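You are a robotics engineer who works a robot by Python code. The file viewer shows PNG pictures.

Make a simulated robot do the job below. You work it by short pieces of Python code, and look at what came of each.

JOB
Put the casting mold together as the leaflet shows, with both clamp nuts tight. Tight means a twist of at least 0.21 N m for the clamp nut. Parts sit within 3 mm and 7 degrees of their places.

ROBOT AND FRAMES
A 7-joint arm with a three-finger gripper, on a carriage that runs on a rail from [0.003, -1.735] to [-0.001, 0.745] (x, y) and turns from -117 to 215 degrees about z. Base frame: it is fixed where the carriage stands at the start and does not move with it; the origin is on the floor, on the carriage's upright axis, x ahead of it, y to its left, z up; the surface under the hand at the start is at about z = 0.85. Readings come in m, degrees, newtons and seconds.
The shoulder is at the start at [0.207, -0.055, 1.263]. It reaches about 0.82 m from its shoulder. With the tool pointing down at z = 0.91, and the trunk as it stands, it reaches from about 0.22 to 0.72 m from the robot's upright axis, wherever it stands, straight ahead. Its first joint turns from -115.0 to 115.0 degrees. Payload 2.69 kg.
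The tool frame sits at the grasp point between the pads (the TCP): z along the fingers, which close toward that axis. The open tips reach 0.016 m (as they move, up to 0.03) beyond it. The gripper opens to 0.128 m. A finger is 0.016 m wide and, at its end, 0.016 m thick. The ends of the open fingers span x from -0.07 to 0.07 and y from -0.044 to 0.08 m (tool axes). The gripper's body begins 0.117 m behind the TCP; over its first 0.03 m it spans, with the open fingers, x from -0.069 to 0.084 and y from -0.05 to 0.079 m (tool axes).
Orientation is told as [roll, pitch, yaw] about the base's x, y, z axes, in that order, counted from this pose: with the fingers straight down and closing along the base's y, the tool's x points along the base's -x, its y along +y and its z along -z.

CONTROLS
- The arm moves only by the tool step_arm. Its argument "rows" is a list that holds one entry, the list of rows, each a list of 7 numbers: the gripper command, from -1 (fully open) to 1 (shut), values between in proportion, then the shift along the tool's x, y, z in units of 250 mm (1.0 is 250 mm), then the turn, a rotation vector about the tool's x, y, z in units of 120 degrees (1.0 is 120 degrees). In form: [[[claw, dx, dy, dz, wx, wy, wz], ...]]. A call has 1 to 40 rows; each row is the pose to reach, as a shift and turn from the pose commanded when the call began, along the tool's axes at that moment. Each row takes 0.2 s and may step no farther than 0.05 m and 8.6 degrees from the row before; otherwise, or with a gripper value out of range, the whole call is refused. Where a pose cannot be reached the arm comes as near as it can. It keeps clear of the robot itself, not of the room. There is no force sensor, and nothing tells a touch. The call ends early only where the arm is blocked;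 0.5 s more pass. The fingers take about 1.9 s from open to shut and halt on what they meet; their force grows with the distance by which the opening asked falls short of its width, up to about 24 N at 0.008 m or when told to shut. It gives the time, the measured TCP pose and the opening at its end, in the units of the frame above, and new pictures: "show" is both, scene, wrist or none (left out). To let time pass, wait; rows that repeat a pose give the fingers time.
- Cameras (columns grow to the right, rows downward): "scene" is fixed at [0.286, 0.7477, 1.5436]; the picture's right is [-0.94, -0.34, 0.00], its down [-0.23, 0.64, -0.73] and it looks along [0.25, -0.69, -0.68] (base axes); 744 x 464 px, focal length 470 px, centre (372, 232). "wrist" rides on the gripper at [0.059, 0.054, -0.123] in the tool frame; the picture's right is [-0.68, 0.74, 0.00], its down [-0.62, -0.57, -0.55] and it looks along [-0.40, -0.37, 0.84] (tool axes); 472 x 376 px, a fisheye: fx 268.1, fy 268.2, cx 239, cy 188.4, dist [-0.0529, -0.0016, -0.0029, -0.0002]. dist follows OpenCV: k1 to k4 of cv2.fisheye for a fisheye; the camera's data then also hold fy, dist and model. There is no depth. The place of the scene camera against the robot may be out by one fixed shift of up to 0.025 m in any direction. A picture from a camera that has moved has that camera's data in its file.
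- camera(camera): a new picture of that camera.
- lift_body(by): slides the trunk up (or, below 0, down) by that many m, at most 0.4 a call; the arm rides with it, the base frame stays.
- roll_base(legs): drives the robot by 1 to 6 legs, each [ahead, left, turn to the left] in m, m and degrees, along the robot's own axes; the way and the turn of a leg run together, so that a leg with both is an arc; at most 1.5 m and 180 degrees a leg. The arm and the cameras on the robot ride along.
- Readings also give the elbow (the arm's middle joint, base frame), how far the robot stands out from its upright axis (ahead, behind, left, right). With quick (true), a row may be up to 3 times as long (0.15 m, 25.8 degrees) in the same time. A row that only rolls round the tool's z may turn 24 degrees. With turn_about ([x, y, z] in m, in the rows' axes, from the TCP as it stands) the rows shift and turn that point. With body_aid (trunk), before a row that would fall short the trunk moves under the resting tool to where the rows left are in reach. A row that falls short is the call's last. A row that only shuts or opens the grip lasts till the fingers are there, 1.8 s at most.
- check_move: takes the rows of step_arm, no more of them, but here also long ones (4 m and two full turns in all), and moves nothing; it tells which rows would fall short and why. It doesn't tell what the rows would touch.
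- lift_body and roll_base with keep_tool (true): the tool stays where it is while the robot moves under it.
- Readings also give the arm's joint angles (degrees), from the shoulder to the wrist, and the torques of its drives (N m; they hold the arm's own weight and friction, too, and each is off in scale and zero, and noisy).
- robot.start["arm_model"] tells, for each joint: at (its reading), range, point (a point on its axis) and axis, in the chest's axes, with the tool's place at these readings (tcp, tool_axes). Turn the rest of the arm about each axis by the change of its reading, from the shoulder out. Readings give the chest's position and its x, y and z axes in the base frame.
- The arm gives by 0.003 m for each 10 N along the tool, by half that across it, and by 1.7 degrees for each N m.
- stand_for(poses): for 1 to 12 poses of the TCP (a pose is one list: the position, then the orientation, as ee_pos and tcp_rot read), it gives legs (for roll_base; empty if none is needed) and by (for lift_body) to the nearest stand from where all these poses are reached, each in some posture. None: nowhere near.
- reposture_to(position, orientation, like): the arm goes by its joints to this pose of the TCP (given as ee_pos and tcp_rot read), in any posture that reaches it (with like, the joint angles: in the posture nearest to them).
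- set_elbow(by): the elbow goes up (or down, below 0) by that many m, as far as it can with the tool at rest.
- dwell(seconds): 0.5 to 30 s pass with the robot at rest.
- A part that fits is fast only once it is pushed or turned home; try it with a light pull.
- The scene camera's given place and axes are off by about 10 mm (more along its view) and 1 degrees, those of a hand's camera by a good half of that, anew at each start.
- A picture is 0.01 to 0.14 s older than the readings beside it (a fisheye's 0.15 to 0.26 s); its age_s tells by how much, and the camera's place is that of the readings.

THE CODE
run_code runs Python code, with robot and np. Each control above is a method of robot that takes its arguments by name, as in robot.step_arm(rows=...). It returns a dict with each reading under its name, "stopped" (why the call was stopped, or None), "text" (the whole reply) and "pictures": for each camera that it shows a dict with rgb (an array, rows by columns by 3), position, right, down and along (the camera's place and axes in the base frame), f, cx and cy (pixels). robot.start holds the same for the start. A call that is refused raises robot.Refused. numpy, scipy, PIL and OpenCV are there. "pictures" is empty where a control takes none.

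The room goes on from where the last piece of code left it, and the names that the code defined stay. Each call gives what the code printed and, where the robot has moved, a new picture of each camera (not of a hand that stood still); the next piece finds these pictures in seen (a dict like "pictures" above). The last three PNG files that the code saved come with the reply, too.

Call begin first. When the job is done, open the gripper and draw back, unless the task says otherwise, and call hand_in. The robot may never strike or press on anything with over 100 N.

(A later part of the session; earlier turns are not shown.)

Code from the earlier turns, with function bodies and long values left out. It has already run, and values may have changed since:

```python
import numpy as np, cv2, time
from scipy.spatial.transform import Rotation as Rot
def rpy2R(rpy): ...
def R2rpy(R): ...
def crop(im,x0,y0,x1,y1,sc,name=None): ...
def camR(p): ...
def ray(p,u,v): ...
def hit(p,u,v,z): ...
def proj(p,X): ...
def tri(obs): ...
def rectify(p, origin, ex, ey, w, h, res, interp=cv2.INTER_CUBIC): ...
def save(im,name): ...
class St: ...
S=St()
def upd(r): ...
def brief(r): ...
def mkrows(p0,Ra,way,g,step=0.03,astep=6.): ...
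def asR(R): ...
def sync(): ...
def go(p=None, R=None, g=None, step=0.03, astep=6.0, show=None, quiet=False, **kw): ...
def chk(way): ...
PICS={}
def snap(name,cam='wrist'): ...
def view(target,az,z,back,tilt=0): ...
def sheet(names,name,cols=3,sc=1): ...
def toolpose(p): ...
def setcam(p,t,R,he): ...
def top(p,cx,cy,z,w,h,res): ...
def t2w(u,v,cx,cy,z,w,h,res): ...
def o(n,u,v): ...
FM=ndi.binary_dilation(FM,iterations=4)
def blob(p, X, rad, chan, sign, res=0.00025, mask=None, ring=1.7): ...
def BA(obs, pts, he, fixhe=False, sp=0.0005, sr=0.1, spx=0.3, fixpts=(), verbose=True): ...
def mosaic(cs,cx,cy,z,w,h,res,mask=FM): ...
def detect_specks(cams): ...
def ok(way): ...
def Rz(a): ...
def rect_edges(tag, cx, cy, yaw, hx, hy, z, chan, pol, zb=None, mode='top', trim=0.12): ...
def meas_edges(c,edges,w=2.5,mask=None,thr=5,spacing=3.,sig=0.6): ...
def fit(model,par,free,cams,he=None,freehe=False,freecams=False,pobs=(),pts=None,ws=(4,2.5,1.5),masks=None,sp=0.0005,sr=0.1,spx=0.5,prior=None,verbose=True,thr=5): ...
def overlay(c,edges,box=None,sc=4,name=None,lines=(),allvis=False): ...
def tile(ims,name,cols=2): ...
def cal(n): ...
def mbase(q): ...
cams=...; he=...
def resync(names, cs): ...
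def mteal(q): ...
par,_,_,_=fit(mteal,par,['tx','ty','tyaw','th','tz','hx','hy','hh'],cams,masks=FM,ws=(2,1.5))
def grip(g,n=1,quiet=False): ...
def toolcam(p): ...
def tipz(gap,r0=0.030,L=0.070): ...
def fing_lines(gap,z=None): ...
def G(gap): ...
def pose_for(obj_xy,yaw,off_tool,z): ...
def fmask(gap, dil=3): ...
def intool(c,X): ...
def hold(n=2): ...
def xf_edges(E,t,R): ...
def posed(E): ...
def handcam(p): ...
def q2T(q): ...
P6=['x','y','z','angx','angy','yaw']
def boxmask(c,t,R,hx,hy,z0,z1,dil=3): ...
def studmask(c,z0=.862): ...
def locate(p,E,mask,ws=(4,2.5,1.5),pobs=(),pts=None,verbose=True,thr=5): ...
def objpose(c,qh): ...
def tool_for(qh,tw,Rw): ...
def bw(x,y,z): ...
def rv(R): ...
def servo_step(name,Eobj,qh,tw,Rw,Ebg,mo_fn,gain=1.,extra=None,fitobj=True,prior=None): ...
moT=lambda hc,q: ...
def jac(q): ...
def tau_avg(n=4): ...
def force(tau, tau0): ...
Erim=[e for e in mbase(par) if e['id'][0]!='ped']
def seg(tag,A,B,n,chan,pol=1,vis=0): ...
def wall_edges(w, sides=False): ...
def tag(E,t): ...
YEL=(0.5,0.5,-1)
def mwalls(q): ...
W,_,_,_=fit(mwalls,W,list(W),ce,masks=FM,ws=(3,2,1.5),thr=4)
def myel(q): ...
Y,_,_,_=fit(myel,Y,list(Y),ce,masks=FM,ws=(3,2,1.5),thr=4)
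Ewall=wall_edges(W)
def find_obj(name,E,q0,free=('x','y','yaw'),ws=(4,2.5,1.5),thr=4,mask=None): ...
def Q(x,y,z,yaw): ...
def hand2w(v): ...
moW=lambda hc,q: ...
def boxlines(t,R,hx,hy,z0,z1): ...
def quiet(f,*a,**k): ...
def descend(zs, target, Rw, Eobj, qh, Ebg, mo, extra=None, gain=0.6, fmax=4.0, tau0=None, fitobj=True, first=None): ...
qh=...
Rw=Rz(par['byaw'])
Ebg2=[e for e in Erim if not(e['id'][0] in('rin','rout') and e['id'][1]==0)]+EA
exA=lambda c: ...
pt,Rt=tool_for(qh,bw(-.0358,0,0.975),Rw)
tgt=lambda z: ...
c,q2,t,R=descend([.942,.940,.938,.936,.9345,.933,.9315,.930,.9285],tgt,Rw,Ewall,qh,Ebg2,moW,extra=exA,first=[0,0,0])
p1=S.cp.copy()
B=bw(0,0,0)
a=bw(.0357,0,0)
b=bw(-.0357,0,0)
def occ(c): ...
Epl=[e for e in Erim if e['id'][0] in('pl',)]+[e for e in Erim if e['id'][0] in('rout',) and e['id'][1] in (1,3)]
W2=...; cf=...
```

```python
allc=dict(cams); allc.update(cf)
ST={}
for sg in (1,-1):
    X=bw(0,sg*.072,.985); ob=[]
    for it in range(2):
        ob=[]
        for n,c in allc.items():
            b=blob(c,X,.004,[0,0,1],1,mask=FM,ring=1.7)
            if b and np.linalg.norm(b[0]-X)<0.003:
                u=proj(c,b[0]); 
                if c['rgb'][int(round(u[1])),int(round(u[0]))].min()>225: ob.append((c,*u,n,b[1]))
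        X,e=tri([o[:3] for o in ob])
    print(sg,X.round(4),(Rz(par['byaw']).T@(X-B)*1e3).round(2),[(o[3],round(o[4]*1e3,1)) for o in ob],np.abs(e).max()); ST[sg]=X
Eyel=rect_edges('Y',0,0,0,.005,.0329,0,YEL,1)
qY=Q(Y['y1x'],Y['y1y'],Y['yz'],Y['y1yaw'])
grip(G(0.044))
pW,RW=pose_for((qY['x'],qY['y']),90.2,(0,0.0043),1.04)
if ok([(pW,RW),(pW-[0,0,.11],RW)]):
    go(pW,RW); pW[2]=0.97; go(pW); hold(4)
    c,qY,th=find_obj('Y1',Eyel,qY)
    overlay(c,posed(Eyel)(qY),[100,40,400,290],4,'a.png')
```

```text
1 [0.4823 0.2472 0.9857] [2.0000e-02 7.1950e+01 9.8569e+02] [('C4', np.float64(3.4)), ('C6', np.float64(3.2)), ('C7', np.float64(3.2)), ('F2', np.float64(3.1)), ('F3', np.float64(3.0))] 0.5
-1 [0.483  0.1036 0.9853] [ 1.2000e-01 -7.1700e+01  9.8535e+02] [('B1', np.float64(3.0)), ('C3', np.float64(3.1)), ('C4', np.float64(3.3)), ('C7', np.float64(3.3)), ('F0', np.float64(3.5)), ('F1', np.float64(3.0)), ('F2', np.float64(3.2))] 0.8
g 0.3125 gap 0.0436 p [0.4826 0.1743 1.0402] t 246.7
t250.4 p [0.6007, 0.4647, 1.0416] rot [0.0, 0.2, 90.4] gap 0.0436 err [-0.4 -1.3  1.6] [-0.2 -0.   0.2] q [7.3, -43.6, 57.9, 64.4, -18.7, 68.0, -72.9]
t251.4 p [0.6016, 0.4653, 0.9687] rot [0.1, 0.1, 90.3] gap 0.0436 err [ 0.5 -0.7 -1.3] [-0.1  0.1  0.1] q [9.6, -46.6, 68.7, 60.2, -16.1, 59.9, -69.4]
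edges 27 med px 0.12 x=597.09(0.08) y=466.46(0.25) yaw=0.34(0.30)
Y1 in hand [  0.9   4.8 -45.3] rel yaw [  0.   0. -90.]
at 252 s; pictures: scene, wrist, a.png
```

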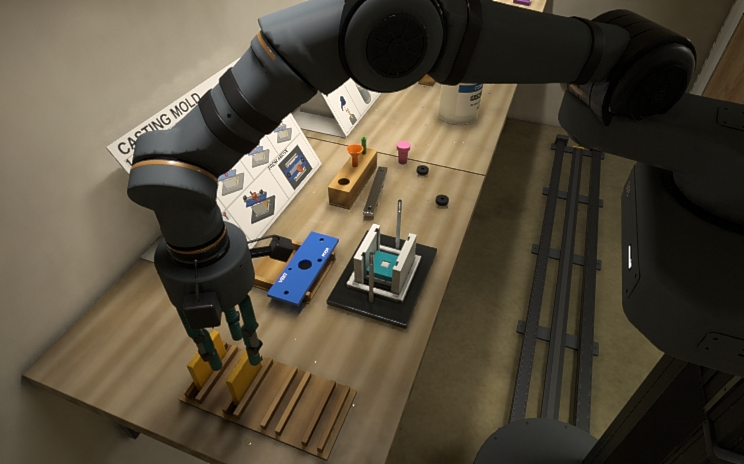

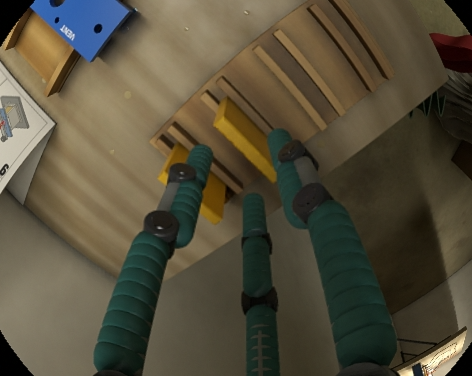

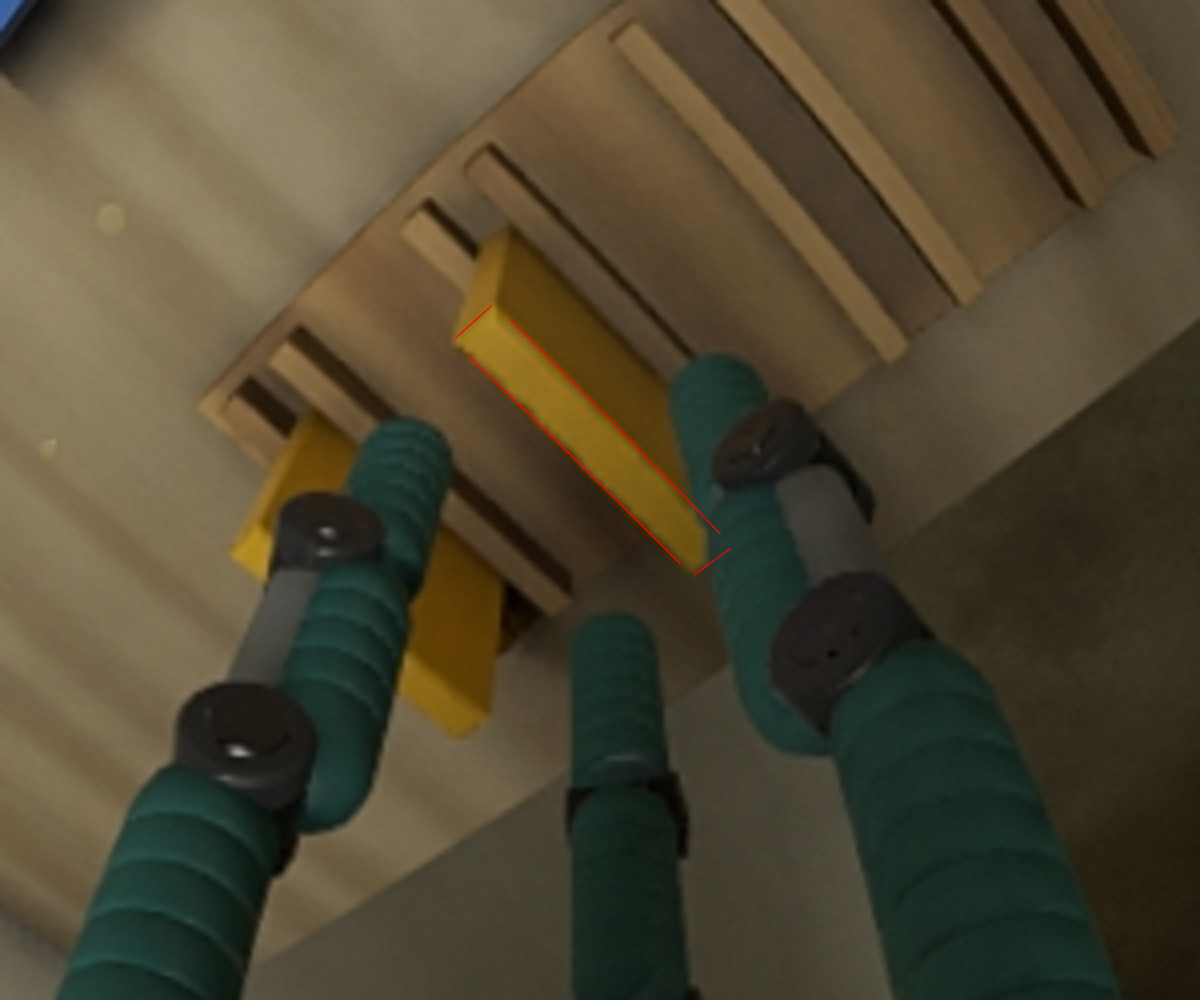

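```python
def pick_yellow(qY,nm):
    p1=S.cp.copy(); p1[2]=0.933; go(p1,step=0.012); hold()
    for it in range(2):
        c,qY,th=find_obj(nm+'a%d'%it,Eyel,qY)
        e=th[:2]-[0,0.0043]
        assert np.abs(e).max()<0.004
        if np.abs(e).max()<0.0006: break
        go(S.cp+hand2w([e[0],e[1],0])); hold()
    tau0=tau_avg(2)
    for gp in (0.031,0.023,0.019,0.015,0.007): grip(G(gp))
    print(force(tau_avg(2),tau0).round(2))
    p1=S.cp.copy(); p1[2]=0.96; go(p1,step=0.006); p1[2]=1.0; go(p1,step=0.015); hold()
    p=snap(nm+'b'); hc=handcam(p); mk=fmask(S.gap,2)
    qh=Q(th[0],.0043,th[2],-90)
    qh,_,_,_=fit(posed(Eyel),qh,P6,{'a':hc},masks=mk,ws=(4,2.5,1.5),prior={'angx':(0,.5),'angy':(0,.5),'z':(th[2],.0005)},thr=4)
    return qh,hc
qh,hc=pick_yellow(qY,'Y2')
hc['rgb']=(255*(hc['rgb']/255.)**0.7).astype(np.uint8)
overlay(hc,posed(Eyel)(qh),[170,80,320,230],8,'a.png',lines=boxlines(*q2T(qh),.005,.0329,-.068,0))
```

```text
t253.5 p [0.6031, 0.4648, 0.9342] rot [0.0, 0.0, 90.2] gap 0.0436 err [ 2.  -1.2  1.2] [-0. -0. -0.] q [8.6, -45.2, 73.9, 58.0, -14.9, 56.1, -68.6]
edges 21 med px 0.17 x=597.19(0.09) y=466.43(0.21) yaw=0.17(0.34)
Y2a0 in hand [ 0.5  5.4 -8.8] rel yaw [ -0.   -0.  -90.1]
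t254.5 p [0.601, 0.4654, 0.934] rot [0.0, 0.0, 90.3] gap 0.0436 err [ 1. -1.  1.] [-0.  -0.   0.1] q [8.9, -45.7, 73.9, 58.4, -14.8, 55.7, -68.4]
edges 23 med px 0.17 x=597.18(0.09) y=466.85(0.18) yaw=0.24(0.33)
Y2a1 in hand [ 1.   4.2 -9.4] rel yaw [  0.   0. -90.]
t255.4 p [0.6012, 0.4671, 0.9343] rot [0.0, 0.0, 90.3] gap 0.0436 err [ 1.1 -0.3  1.3] [-0.  -0.   0.1] q [8.8, -45.6, 73.9, 58.4, -14.8, 55.8, -68.3]
g 0.515625 gap 0.0309 p [0.6012 0.467  0.9343] t 257.3
g 0.640625 gap 0.0229 p [0.6012 0.467  0.9343] t 257.9
g 0.703125 gap 0.019 p [0.6012 0.467  0.9343] t 258.5
g 0.765625 gap 0.0186 p [0.6012 0.467  0.9342] t 259.1
g 0.890625 gap 0.0186 p [0.6011 0.467  0.9341] t 259.7
[-0.1   0.08 -0.29 -0.03 -0.01 -0.  ]
t261.7 p [0.5999, 0.4662, 0.9609] rot [0.0, 0.0, 90.3] gap 0.0186 err [-0.2 -1.2  0.9] [-0.  -0.   0.1] q [9.2, -46.3, 69.8, 60.4, -15.6, 58.3, -68.9]
t262.8 p [0.6015, 0.4668, 1.0011] rot [0.0, 0.0, 90.3] gap 0.0186 err [ 1.4 -0.6  1.1] [-0.  -0.   0.1] q [9.1, -46.0, 64.3, 62.1, -16.9, 62.7, -70.4]
edges 10 med px 0.11 x=-0.09(0.24) y=4.08(0.33) z=-9.43(0.50) angx=-0.02(0.50) angy=0.02(0.50) yaw=-89.98(0.92)
at 263 s; pictures: scene, wrist, a.png
```

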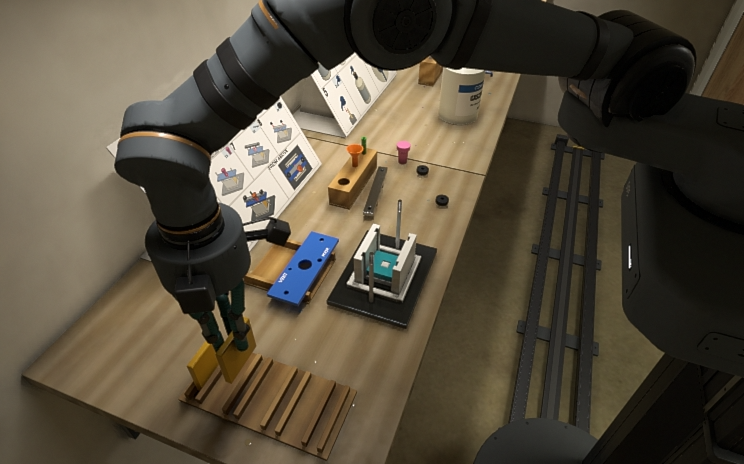

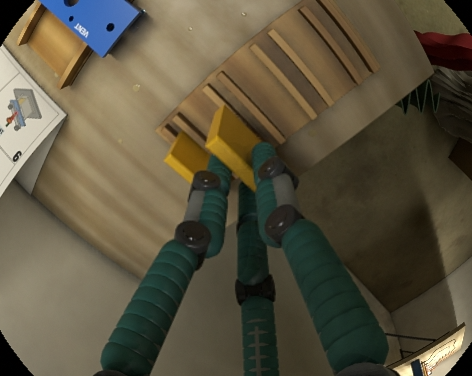

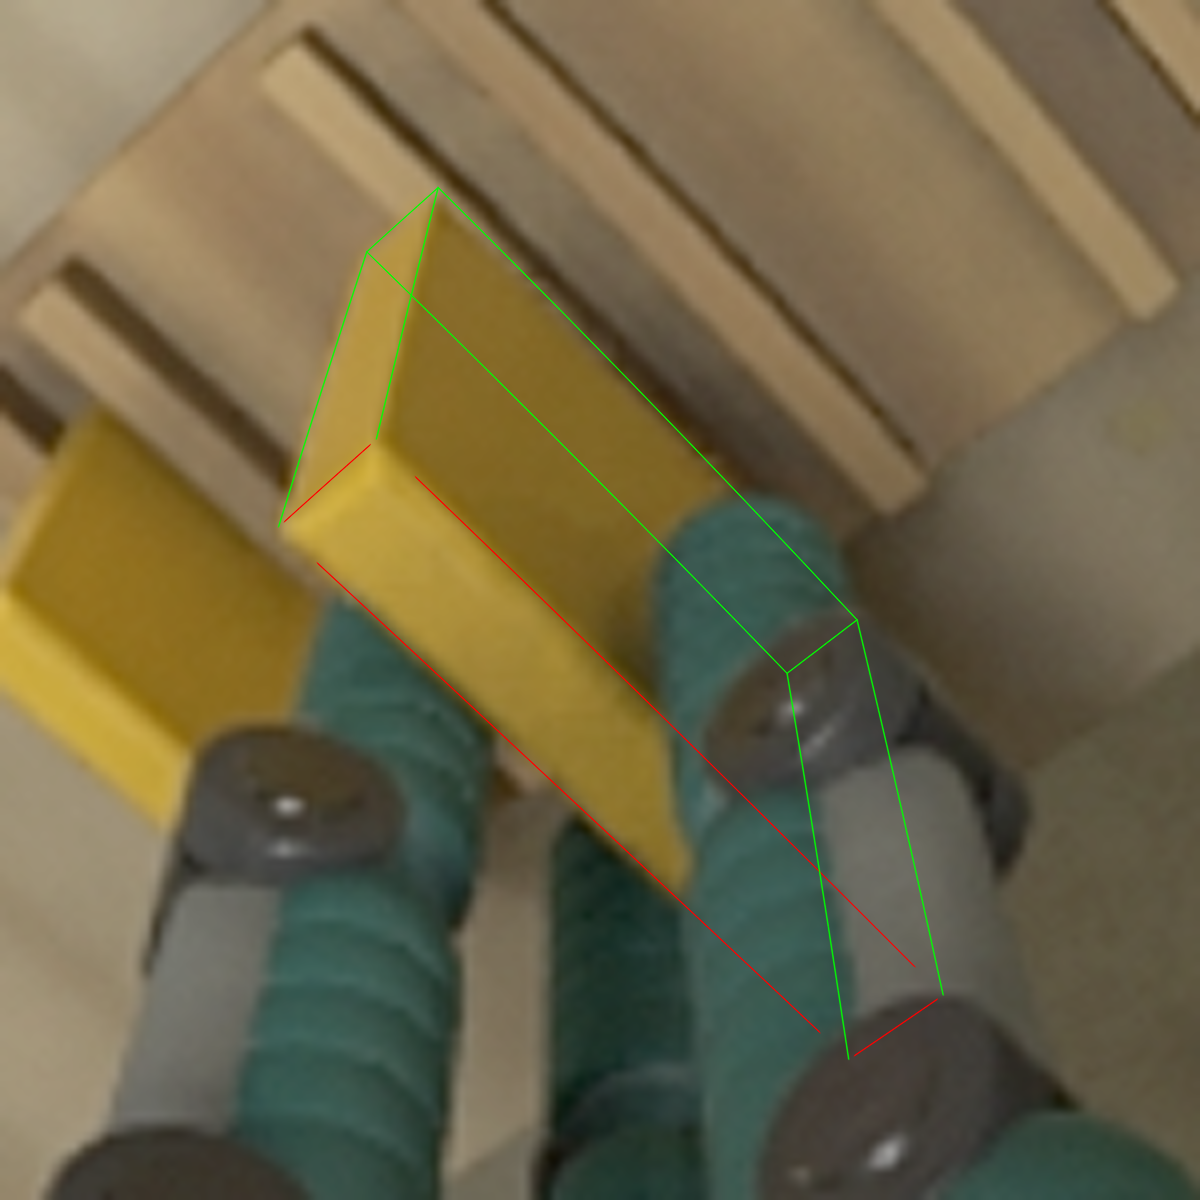

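```python
qh.update(angx=0,angy=0,y=.0043,yaw=-90.)
Mc=np.array([(W2['ax']+W2['cx'])/2,(W2['ay']+W2['cy'])/2,0]); Myaw=0.42
def mw(x,y,z): return Mc+Rz(Myaw)@[x,y,0]+[0,0,z]
Ebg3=mwalls(W2)+Epl
moY=lambda hc,q: boxmask(hc,*q2T(q),.005,.033,-.069,0.001,2)
p1=S.cp.copy(); p1[2]=1.09; go(p1)
Rw=Rz(Myaw-90)
pt,Rt=tool_for(qh,mw(0,-.03355,1.08),Rw); go(pt,Rt)
pt,Rt=tool_for(qh,mw(0,-.03355,1.015),Rw); go(pt,Rt,step=0.015); hold()
tgt=lambda z: mw(0,-.03355,z)
c,q2,t,R=descend([1.012,1.009,1.007],tgt,Rw,Eyel,qh,Ebg3,moY,fitobj=False)
overlay(c,Ebg3+xf_edges(Eyel,t,R),[150,40,350,230],7,'a.png',lines=boxlines(t,R,.005,.033,-.068,0))
```

```text
t264.5 p [0.5993, 0.4666, 1.0932] rot [0.1, 0.1, 90.3] gap 0.0186 err [-0.8 -0.8  3.2] [-0.1  0.1  0.1] q [6.3, -42.8, 53.0, 62.8, -21.3, 75.8, -75.1]
t268.1 p [0.4819, 0.1359, 1.0898] rot [0.0, 0.2, 0.5] gap 0.0186 err [-0.9 -1.1  0.4] [-0.   0.2  0.1] q [56.1, -67.0, 29.1, 112.8, -11.4, 44.5, -1.3]
t269.5 p [0.4843, 0.1345, 1.0241] rot [0.1, 0.2, 0.6] gap 0.0186 err [ 1.5 -2.5 -0.3] [0.1 0.2 0.2] q [57.0, -67.9, 39.4, 113.9, -7.7, 31.2, 2.2]
z1.0120 err [ 0.8 -0.3 -0.3] rot [0.  0.2 0.1] F [0. 0. 0.] lag -0.1 inhand [np.float64(-0.1), 4.3, np.float64(-9.4)] -90.0
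z1.0090 err [-0.3 -0.9 -0.1] rot [0.1 0.2 0.1] F [-0.3 -0.3 -0.1] lag 1.2 inhand [np.float64(-0.1), 4.3, np.float64(-9.4)] -90.0
z1.0070 err [ 0.3  0.6 -0.1] rot [0.1 0.1 0.1] F [-0.  -0.   0.1] lag 0.8 inhand [np.float64(-0.1), 4.3, np.float64(-9.4)] -90.0
at 274 s; pictures: scene, wrist, a.png
```

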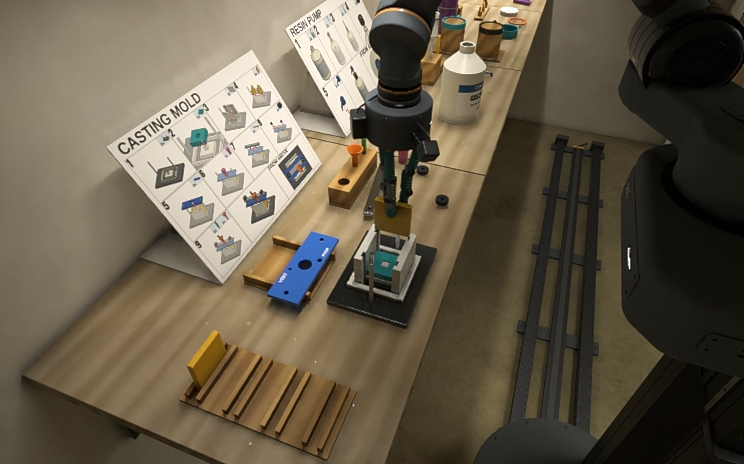

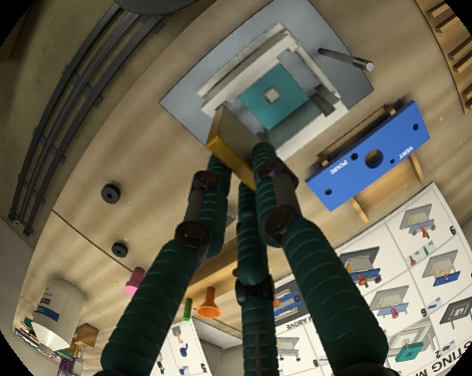

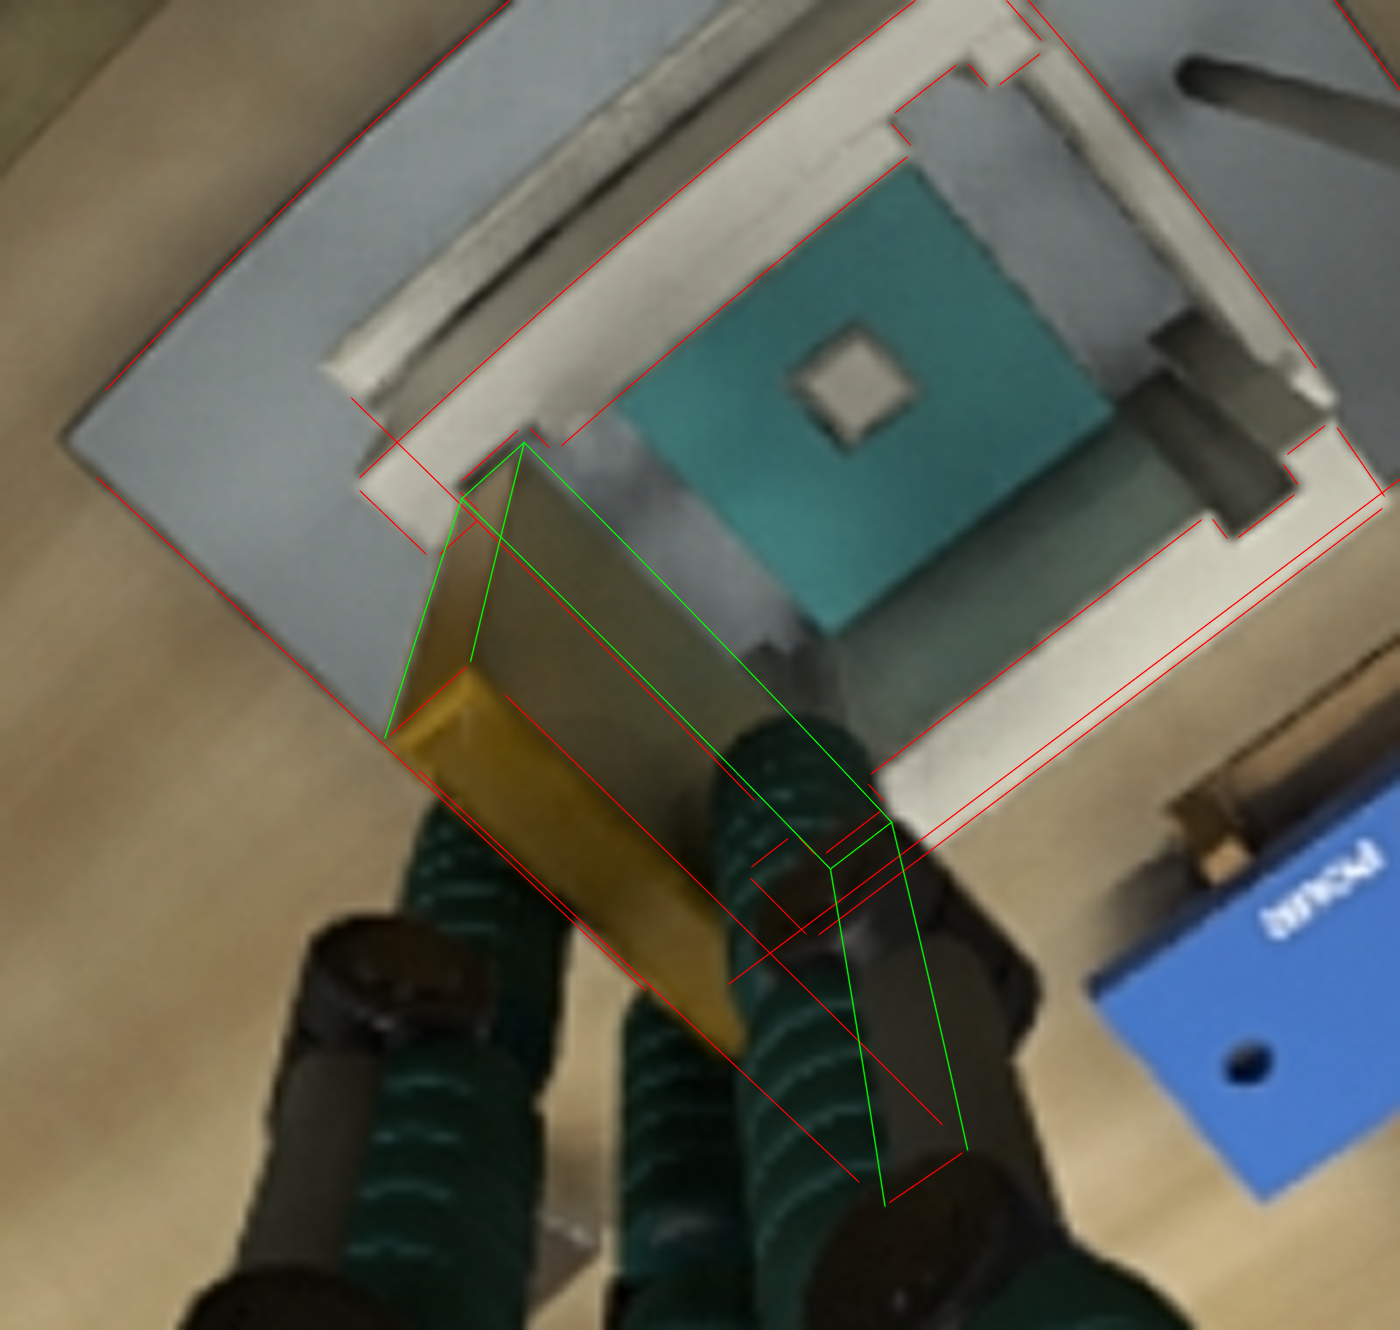

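```python
c,q2,t,R=descend([1.005,1.0035,1.002,1.0005,.998,.995,.990],tgt,Rw,Eyel,qh,Ebg3,moY,fitobj=False,first=descend.e,gain=0.5,tau0=descend.tau0,fmax=3)
overlay(c,Ebg3+xf_edges(Eyel,t,R),[150,40,350,230],7,'a.png',lines=boxlines(t,R,.005,.033,-.068,0))
```

```text
z1.0050 err [-1.  -0.2  0. ] rot [0.1 0.2 0.1] F [-0.1 -0.3  0. ] lag -0.1 inhand [np.float64(-0.1), 4.3, np.float64(-9.4)] -90.0
z1.0035 err [-0.6 -1.2  0.4] rot [0.1 0.1 0.1] F [ 0.2 -0.2  0. ] lag 0.8 inhand [np.float64(-0.1), 4.3, np.float64(-9.4)] -90.0
z1.0020 err [ 0.1  0.1 -0.3] rot [0.1 0.2 0.1] F [ 0.4 -0.2  0.1] lag -0.5 inhand [np.float64(-0.1), 4.3, np.float64(-9.4)] -90.0
z1.0005 err [0.1 0.  0.1] rot [0.1 0.1 0.1] F [ 0.2 -0.1  0. ] lag 1.7 inhand [np.float64(-0.1), 4.3, np.float64(-9.4)] -90.0
z0.9980 err [0.  0.1 0.6] rot [0.1 0.1 0.1] F [ 0.2 -0.2  0. ] lag 1.4 inhand [np.float64(-0.1), 4.3, np.float64(-9.4)] -90.0
z0.9950 err [-0.2  0.   0.2] rot [0.1 0.1 0.1] F [ 0.4 -0.2 -0.3] lag 0.2 inhand [np.float64(-0.1), 4.3, np.float64(-9.4)] -90.0
z0.9900 err [-0.3  0.8  0.7] rot [0.1 0.1 0.1] F [ 0.6 -0.3 -0.2] lag 1.3 inhand [np.float64(-0.1), 4.3, np.float64(-9.4)] -90.0
at 282 s; pictures: scene, wrist, a.png
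```

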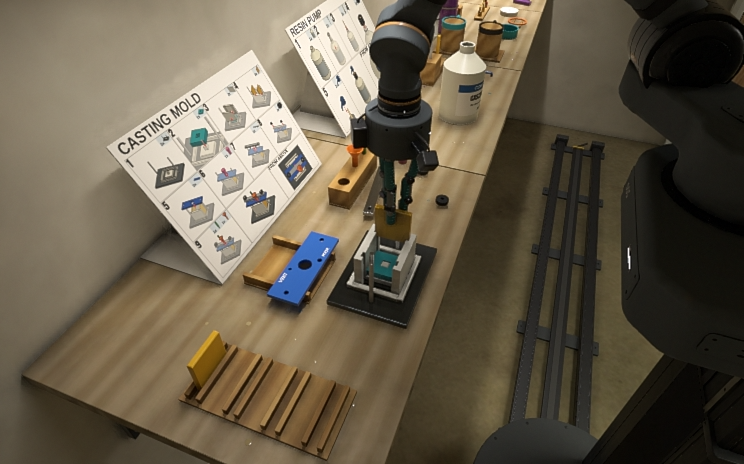

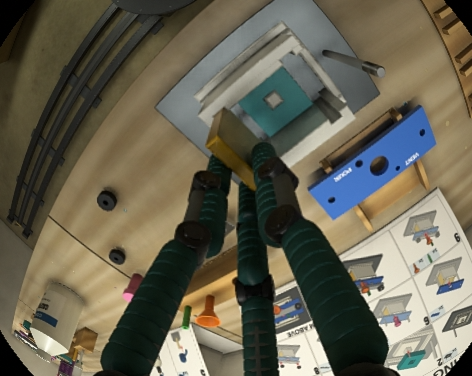

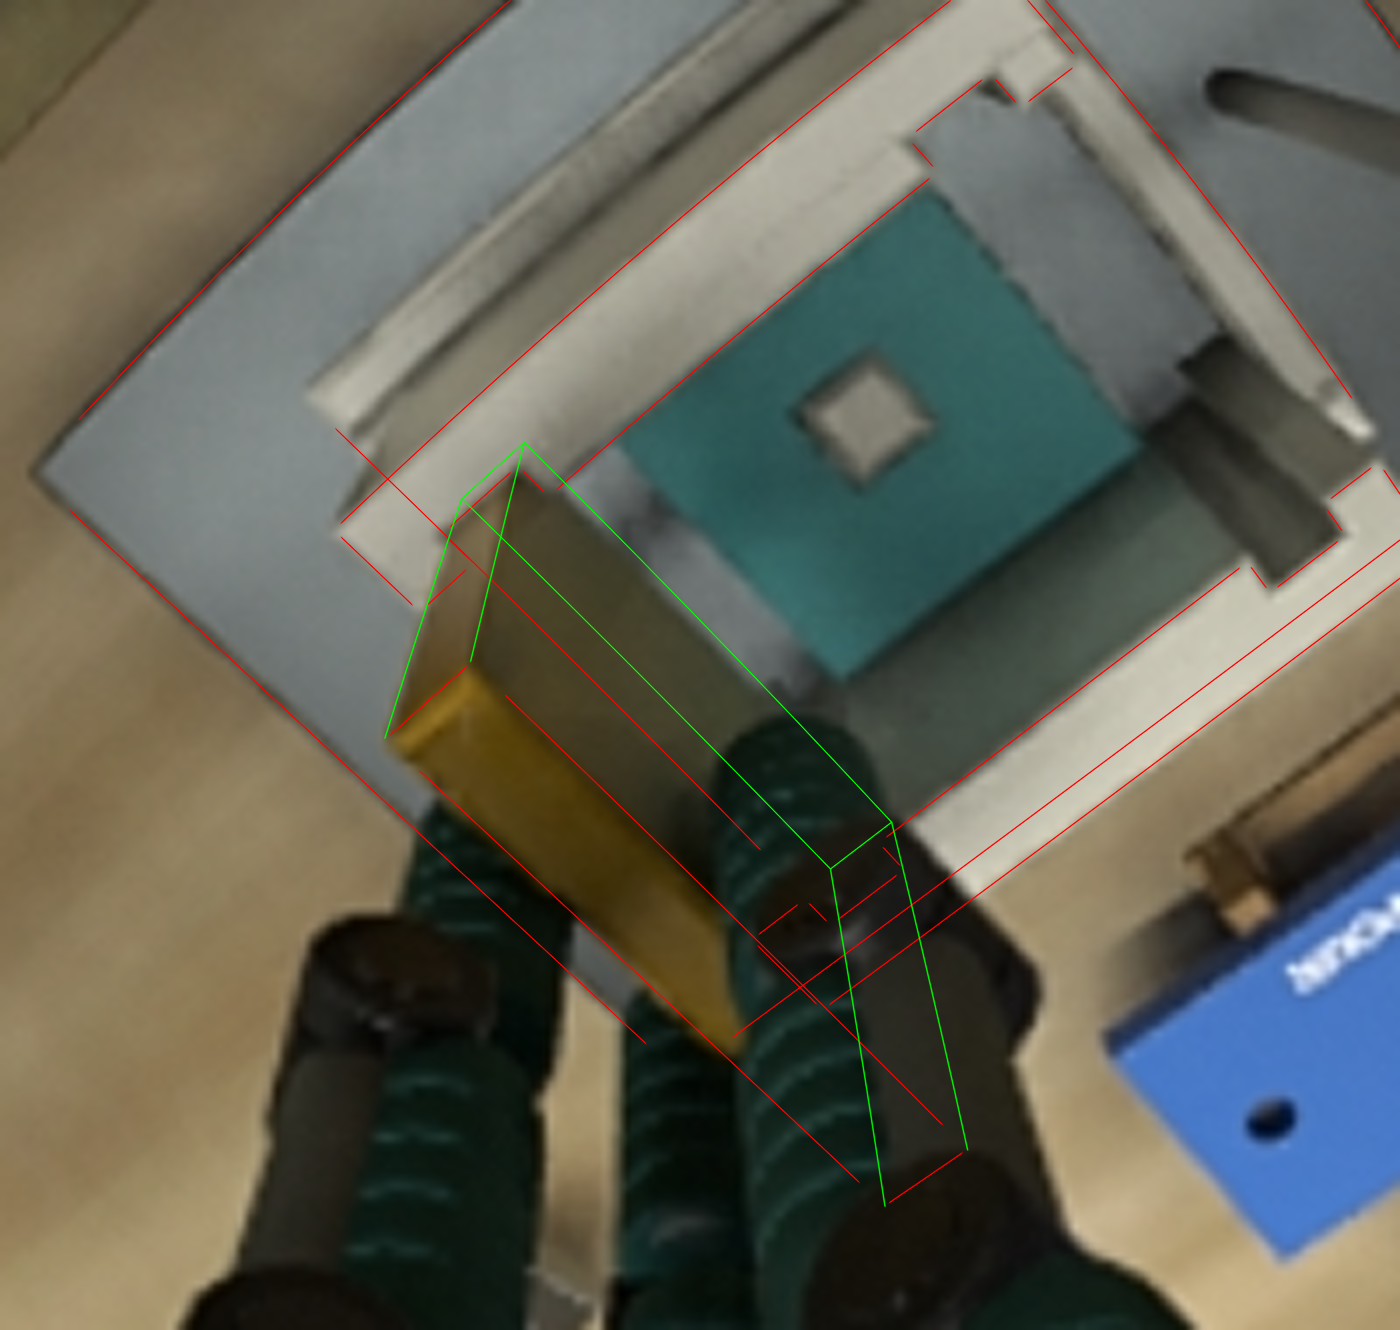

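```python
c,q2,t,R=descend([.985,.980,.975,.970,.965,.960,.956,.953,.950,.946,.943,.940,.937,.934,.932,.9305,.929,.9275],tgt,Rw,Eyel,qh,Ebg3,moY,fitobj=False,first=descend.e,gain=0.3,tau0=descend.tau0,fmax=4)
overlay(c,Ebg3+xf_edges(Eyel,t,R),[150,40,400,230],6,'a.png',lines=boxlines(t,R,.005,.033,-.068,0))
```

```text
z0.9850 err [-0.1  0.  -0.1] rot [0.1 0.1 0. ] F [ 0.7 -0.  -0.1] lag 0.4 inhand [np.float64(-0.1), 4.3, np.float64(-9.4)] -90.0
z0.9800 err [-0.1  0.1 -0.3] rot [0.1 0.2 0. ] F [ 0.7 -0.1  0.1] lag 0.3 inhand [np.float64(-0.1), 4.3, np.float64(-9.4)] -90.0
z0.9750 err [ 0.3 -0.1  0.5] rot [0.1 0.1 0.1] F [ 0.8  0.1 -0.6] lag 1.5 inhand [np.float64(-0.1), 4.3, np.float64(-9.4)] -90.0
z0.9700 err [-0.   0.1  0.5] rot [0.1 0.1 0.1] F [ 1.   0.1 -0.7] lag 1.9 inhand [np.float64(-0.1), 4.3, np.float64(-9.4)] -90.0
z0.9650 err [-0.4  0.9  0.3] rot [0.1 0.1 0.1] F [ 1.2 -0.2 -1. ] lag 1.8 inhand [np.float64(-0.1), 4.3, np.float64(-9.4)] -90.0
z0.9600 err [ 0.3  0.6 -0.2] rot [0.1 0.1 0. ] F [ 0.9 -0.3 -0.4] lag -0.0 inhand [np.float64(-0.1), 4.3, np.float64(-9.4)] -90.0
z0.9560 err [ 0.5  0.3 -0.6] rot [ 0.   0.2 -0. ] F [ 1.5 -0.1 -1.3] lag -0.4 inhand [np.float64(-0.1), 4.3, np.float64(-9.4)] -90.0
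z0.9530 err [-0.5  0.1  0.3] rot [0.1 0.2 0. ] F [ 1.3  0.  -1.9] lag 0.6 inhand [np.float64(-0.1), 4.3, np.float64(-9.4)] -90.0
z0.9500 err [-0.   0.1 -0.1] rot [0.  0.1 0. ] F [ 1.2 -0.1 -1. ] lag 0.9 inhand [np.float64(-0.1), 4.3, np.float64(-9.4)] -90.0
z0.9460 err [ 0.2  0.2 -0.7] rot [0.  0.1 0. ] F [ 1.5  0.1 -1.8] lag -0.2 inhand [np.float64(-0.1), 4.3, np.float64(-9.4)] -90.0
z0.9430 err [-0.3 -0.  -0.9] rot [ 0.   0.2 -0. ] F [ 1.6  0.  -1. ] lag -0.6 inhand [np.float64(-0.1), 4.3, np.float64(-9.4)] -90.0
z0.9400 err [ 0.2 -0.3 -0.8] rot [ 0.2  0.2 -0.1] F [ 1.4  2.1 -0.5] lag 0.6 inhand [np.float64(-0.1), 4.3, np.float64(-9.4)] -90.0
z0.9370 err [ 0.3 -0.  -0.1] rot [ 0.   0.2 -0.1] F [ 1.7  0.7 -1.2] lag -0.2 inhand [np.float64(-0.1), 4.3, np.float64(-9.4)] -90.0
z0.9340 err [ 0.1  0.1 -1. ] rot [-0.   0.2 -0. ] F [ 1.9  0.4 -2.1] lag -0.2 inhand [np.float64(-0.1), 4.3, np.float64(-9.4)] -90.0
z0.9320 err [-0.   0.1 -0.7] rot [-0.   0.2 -0. ] F [ 1.6  0.1 -0.2] lag 0.3 inhand [np.float64(-0.1), 4.3, np.float64(-9.4)] -90.0
z0.9305 err [-0.1  0.1  0.7] rot [0.  0.1 0. ] F [ 1.6 -0.2  1.4] lag 1.8 inhand [np.float64(-0.1), 4.3, np.float64(-9.4)] -90.0
z0.9290 err [-0.   0.1  2.2] rot [0.  0.1 0. ] F [ 1.9 -0.1  4.1] lag 3.3 inhand [np.float64(-0.1), 4.3, np.float64(-9.4)] -90.0
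contact
at 304 s; pictures: scene, wrist, a.png
```

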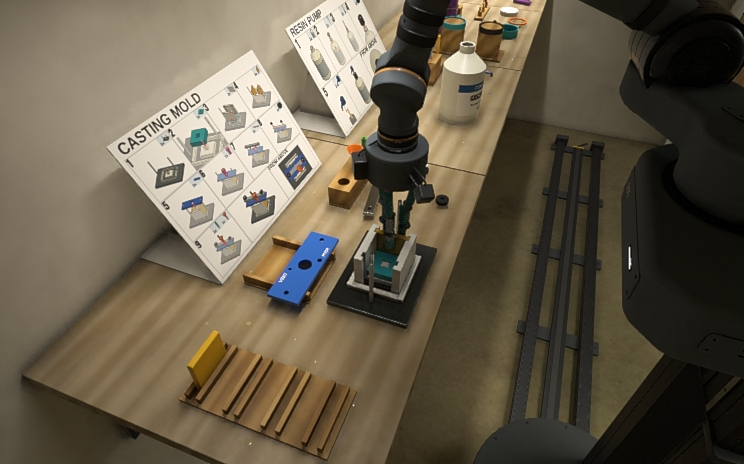

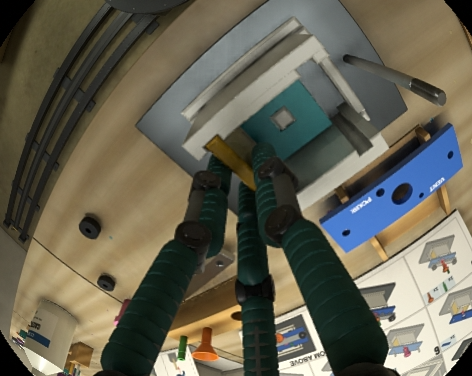

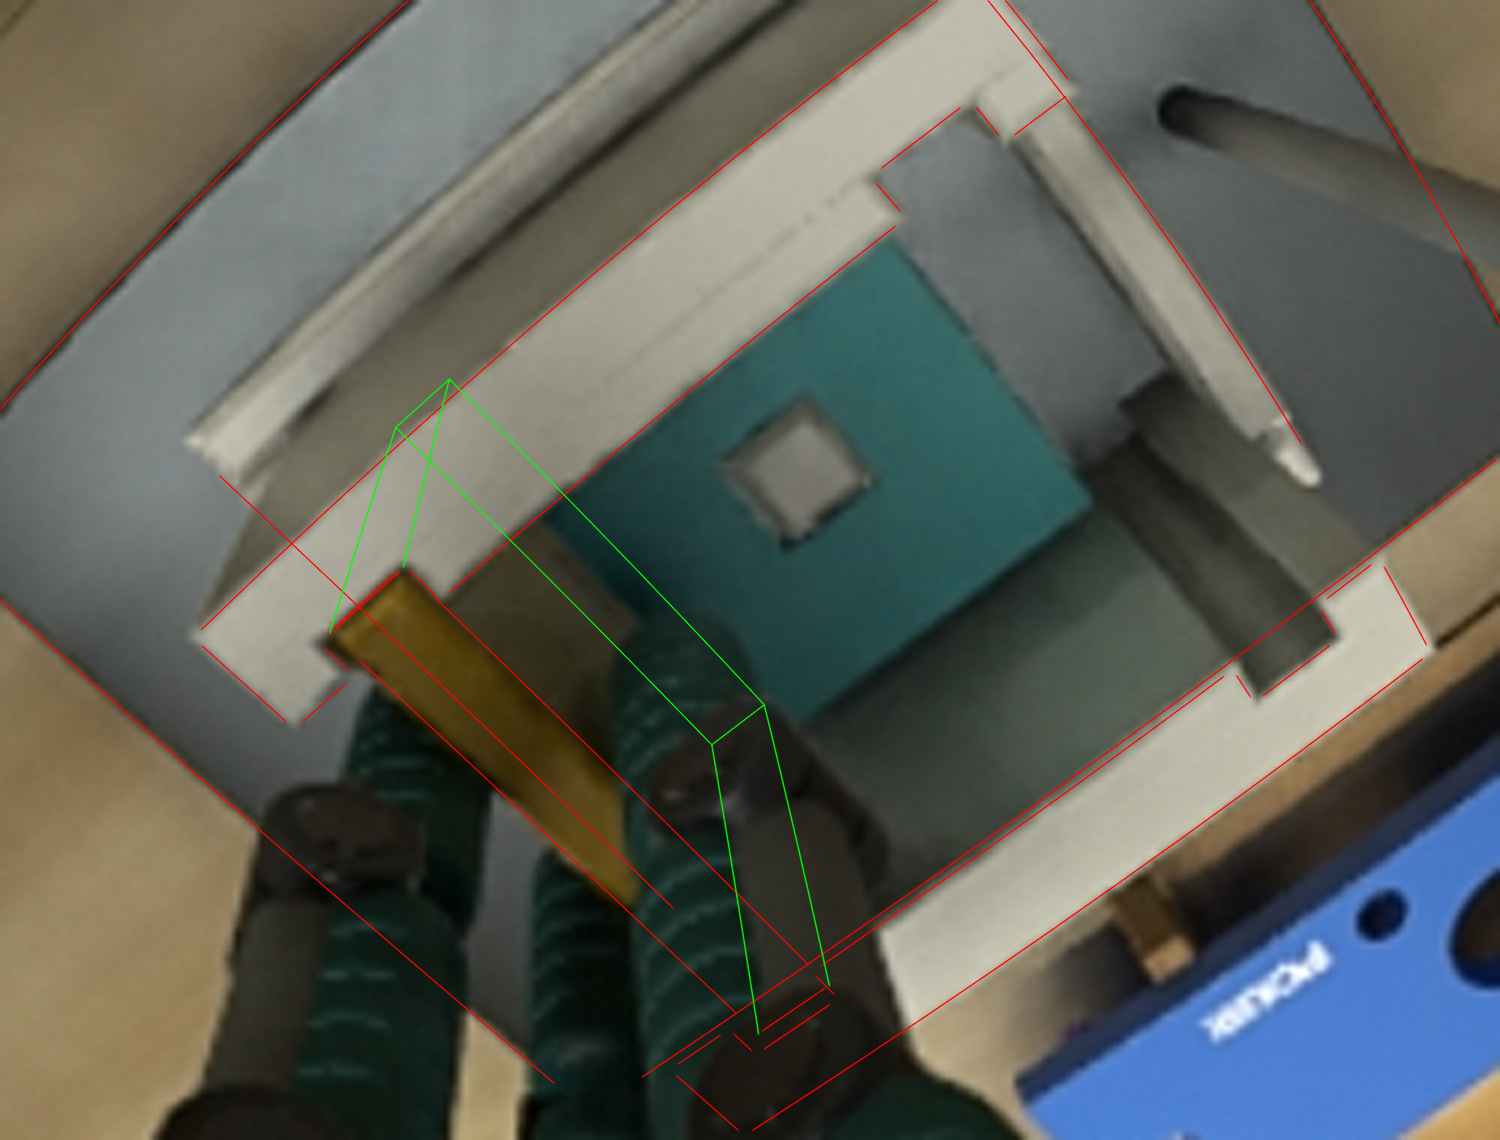

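```python
def release_yellow():
    go(S.cp+[0,0,0.0025]); grip(G(0.0265),2)
    go(S.cp+hand2w([0,-.0008,0.002]))
    p1=S.cp.copy(); p1[2]=0.970; go(p1,step=0.003); p1[2]=1.045; go(p1,step=0.02); hold()
release_yellow()
p=snap('Y3'); crop(p['rgb'],150,20,350,200,6,'b.png')
qY=Q(Y['y2x'],Y['y2y'],Y['yz'],Y['y2yaw'])
grip(G(0.044))
pW,RW=pose_for((qY['x'],qY['y']),90.2,(0,0.0043),1.03)
if ok([(pW,RW),(pW-[0,0,.10],RW)]):
    go(pW,RW); pW[2]=0.97; go(pW); hold(4)
    c,qY,th=find_obj('Y4',Eyel,qY)
    overlay(c,posed(Eyel)(qY),[100,40,400,290],4,'a.png')
```

```text
t304.0 p [0.4838, 0.1376, 0.9417] rot [0.2, 0.2, 0.6] gap 0.0186 err [0.7 0.5 0.8] [0.2 0.2 0.2] q [57.3, -68.6, 53.8, 111.5, -3.9, 17.0, 6.0]
g 0.5859375 gap 0.027 p [0.4837 0.1376 0.9418] t 304.8
t305.3 p [0.4832, 0.1367, 0.9444] rot [0.2, 0.2, 0.6] gap 0.027 err [0.1 0.4 1.5] [0.2 0.2 0.2] q [57.3, -68.4, 53.4, 111.6, -4.1, 17.4, 5.8]
t307.6 p [0.4839, 0.1358, 0.9708] rot [0.2, 0.2, 0.7] gap 0.027 err [ 0.8 -0.5  0.8] [0.2 0.2 0.3] q [56.9, -68.0, 48.6, 113.2, -5.1, 21.2, 4.8]
t308.9 p [0.484, 0.1347, 1.0475] rot [0.2, 0.2, 0.7] gap 0.027 err [ 0.9 -1.6  2.5] [0.2 0.2 0.3] q [55.1, -65.7, 35.0, 115.2, -8.7, 34.5, 0.9]
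g 0.3125 gap 0.0439 p [0.4841 0.1347 1.0472] t 310.1
t314.1 p [0.6658, 0.4667, 1.0286] rot [-0.2, -0.1, 90.0] gap 0.0439 err [-0.3  0.5 -1.4] [ 0.1 -0.2 -0.2] q [-6.0, -23.0, 70.7, 40.3, -23.2, 81.6, -84.6]
t315.7 p [0.6646, 0.4679, 0.9713] rot [-0.1, -0.1, 90.0] gap 0.0439 err [-1.5  1.7  1.3] [ 0.1 -0.1 -0.2] q [-6.2, -22.7, 77.8, 38.9, -20.6, 74.4, -82.1]
edges 27 med px 0.08 x=662.15(0.08) y=466.74(0.33) yaw=0.19(0.29)
Y4 in hand [ -0.9   3.2 -46.5] rel yaw [ -0.    0.2 -89.9]
at 317 s; pictures: scene, wrist, b.png, a.png
```

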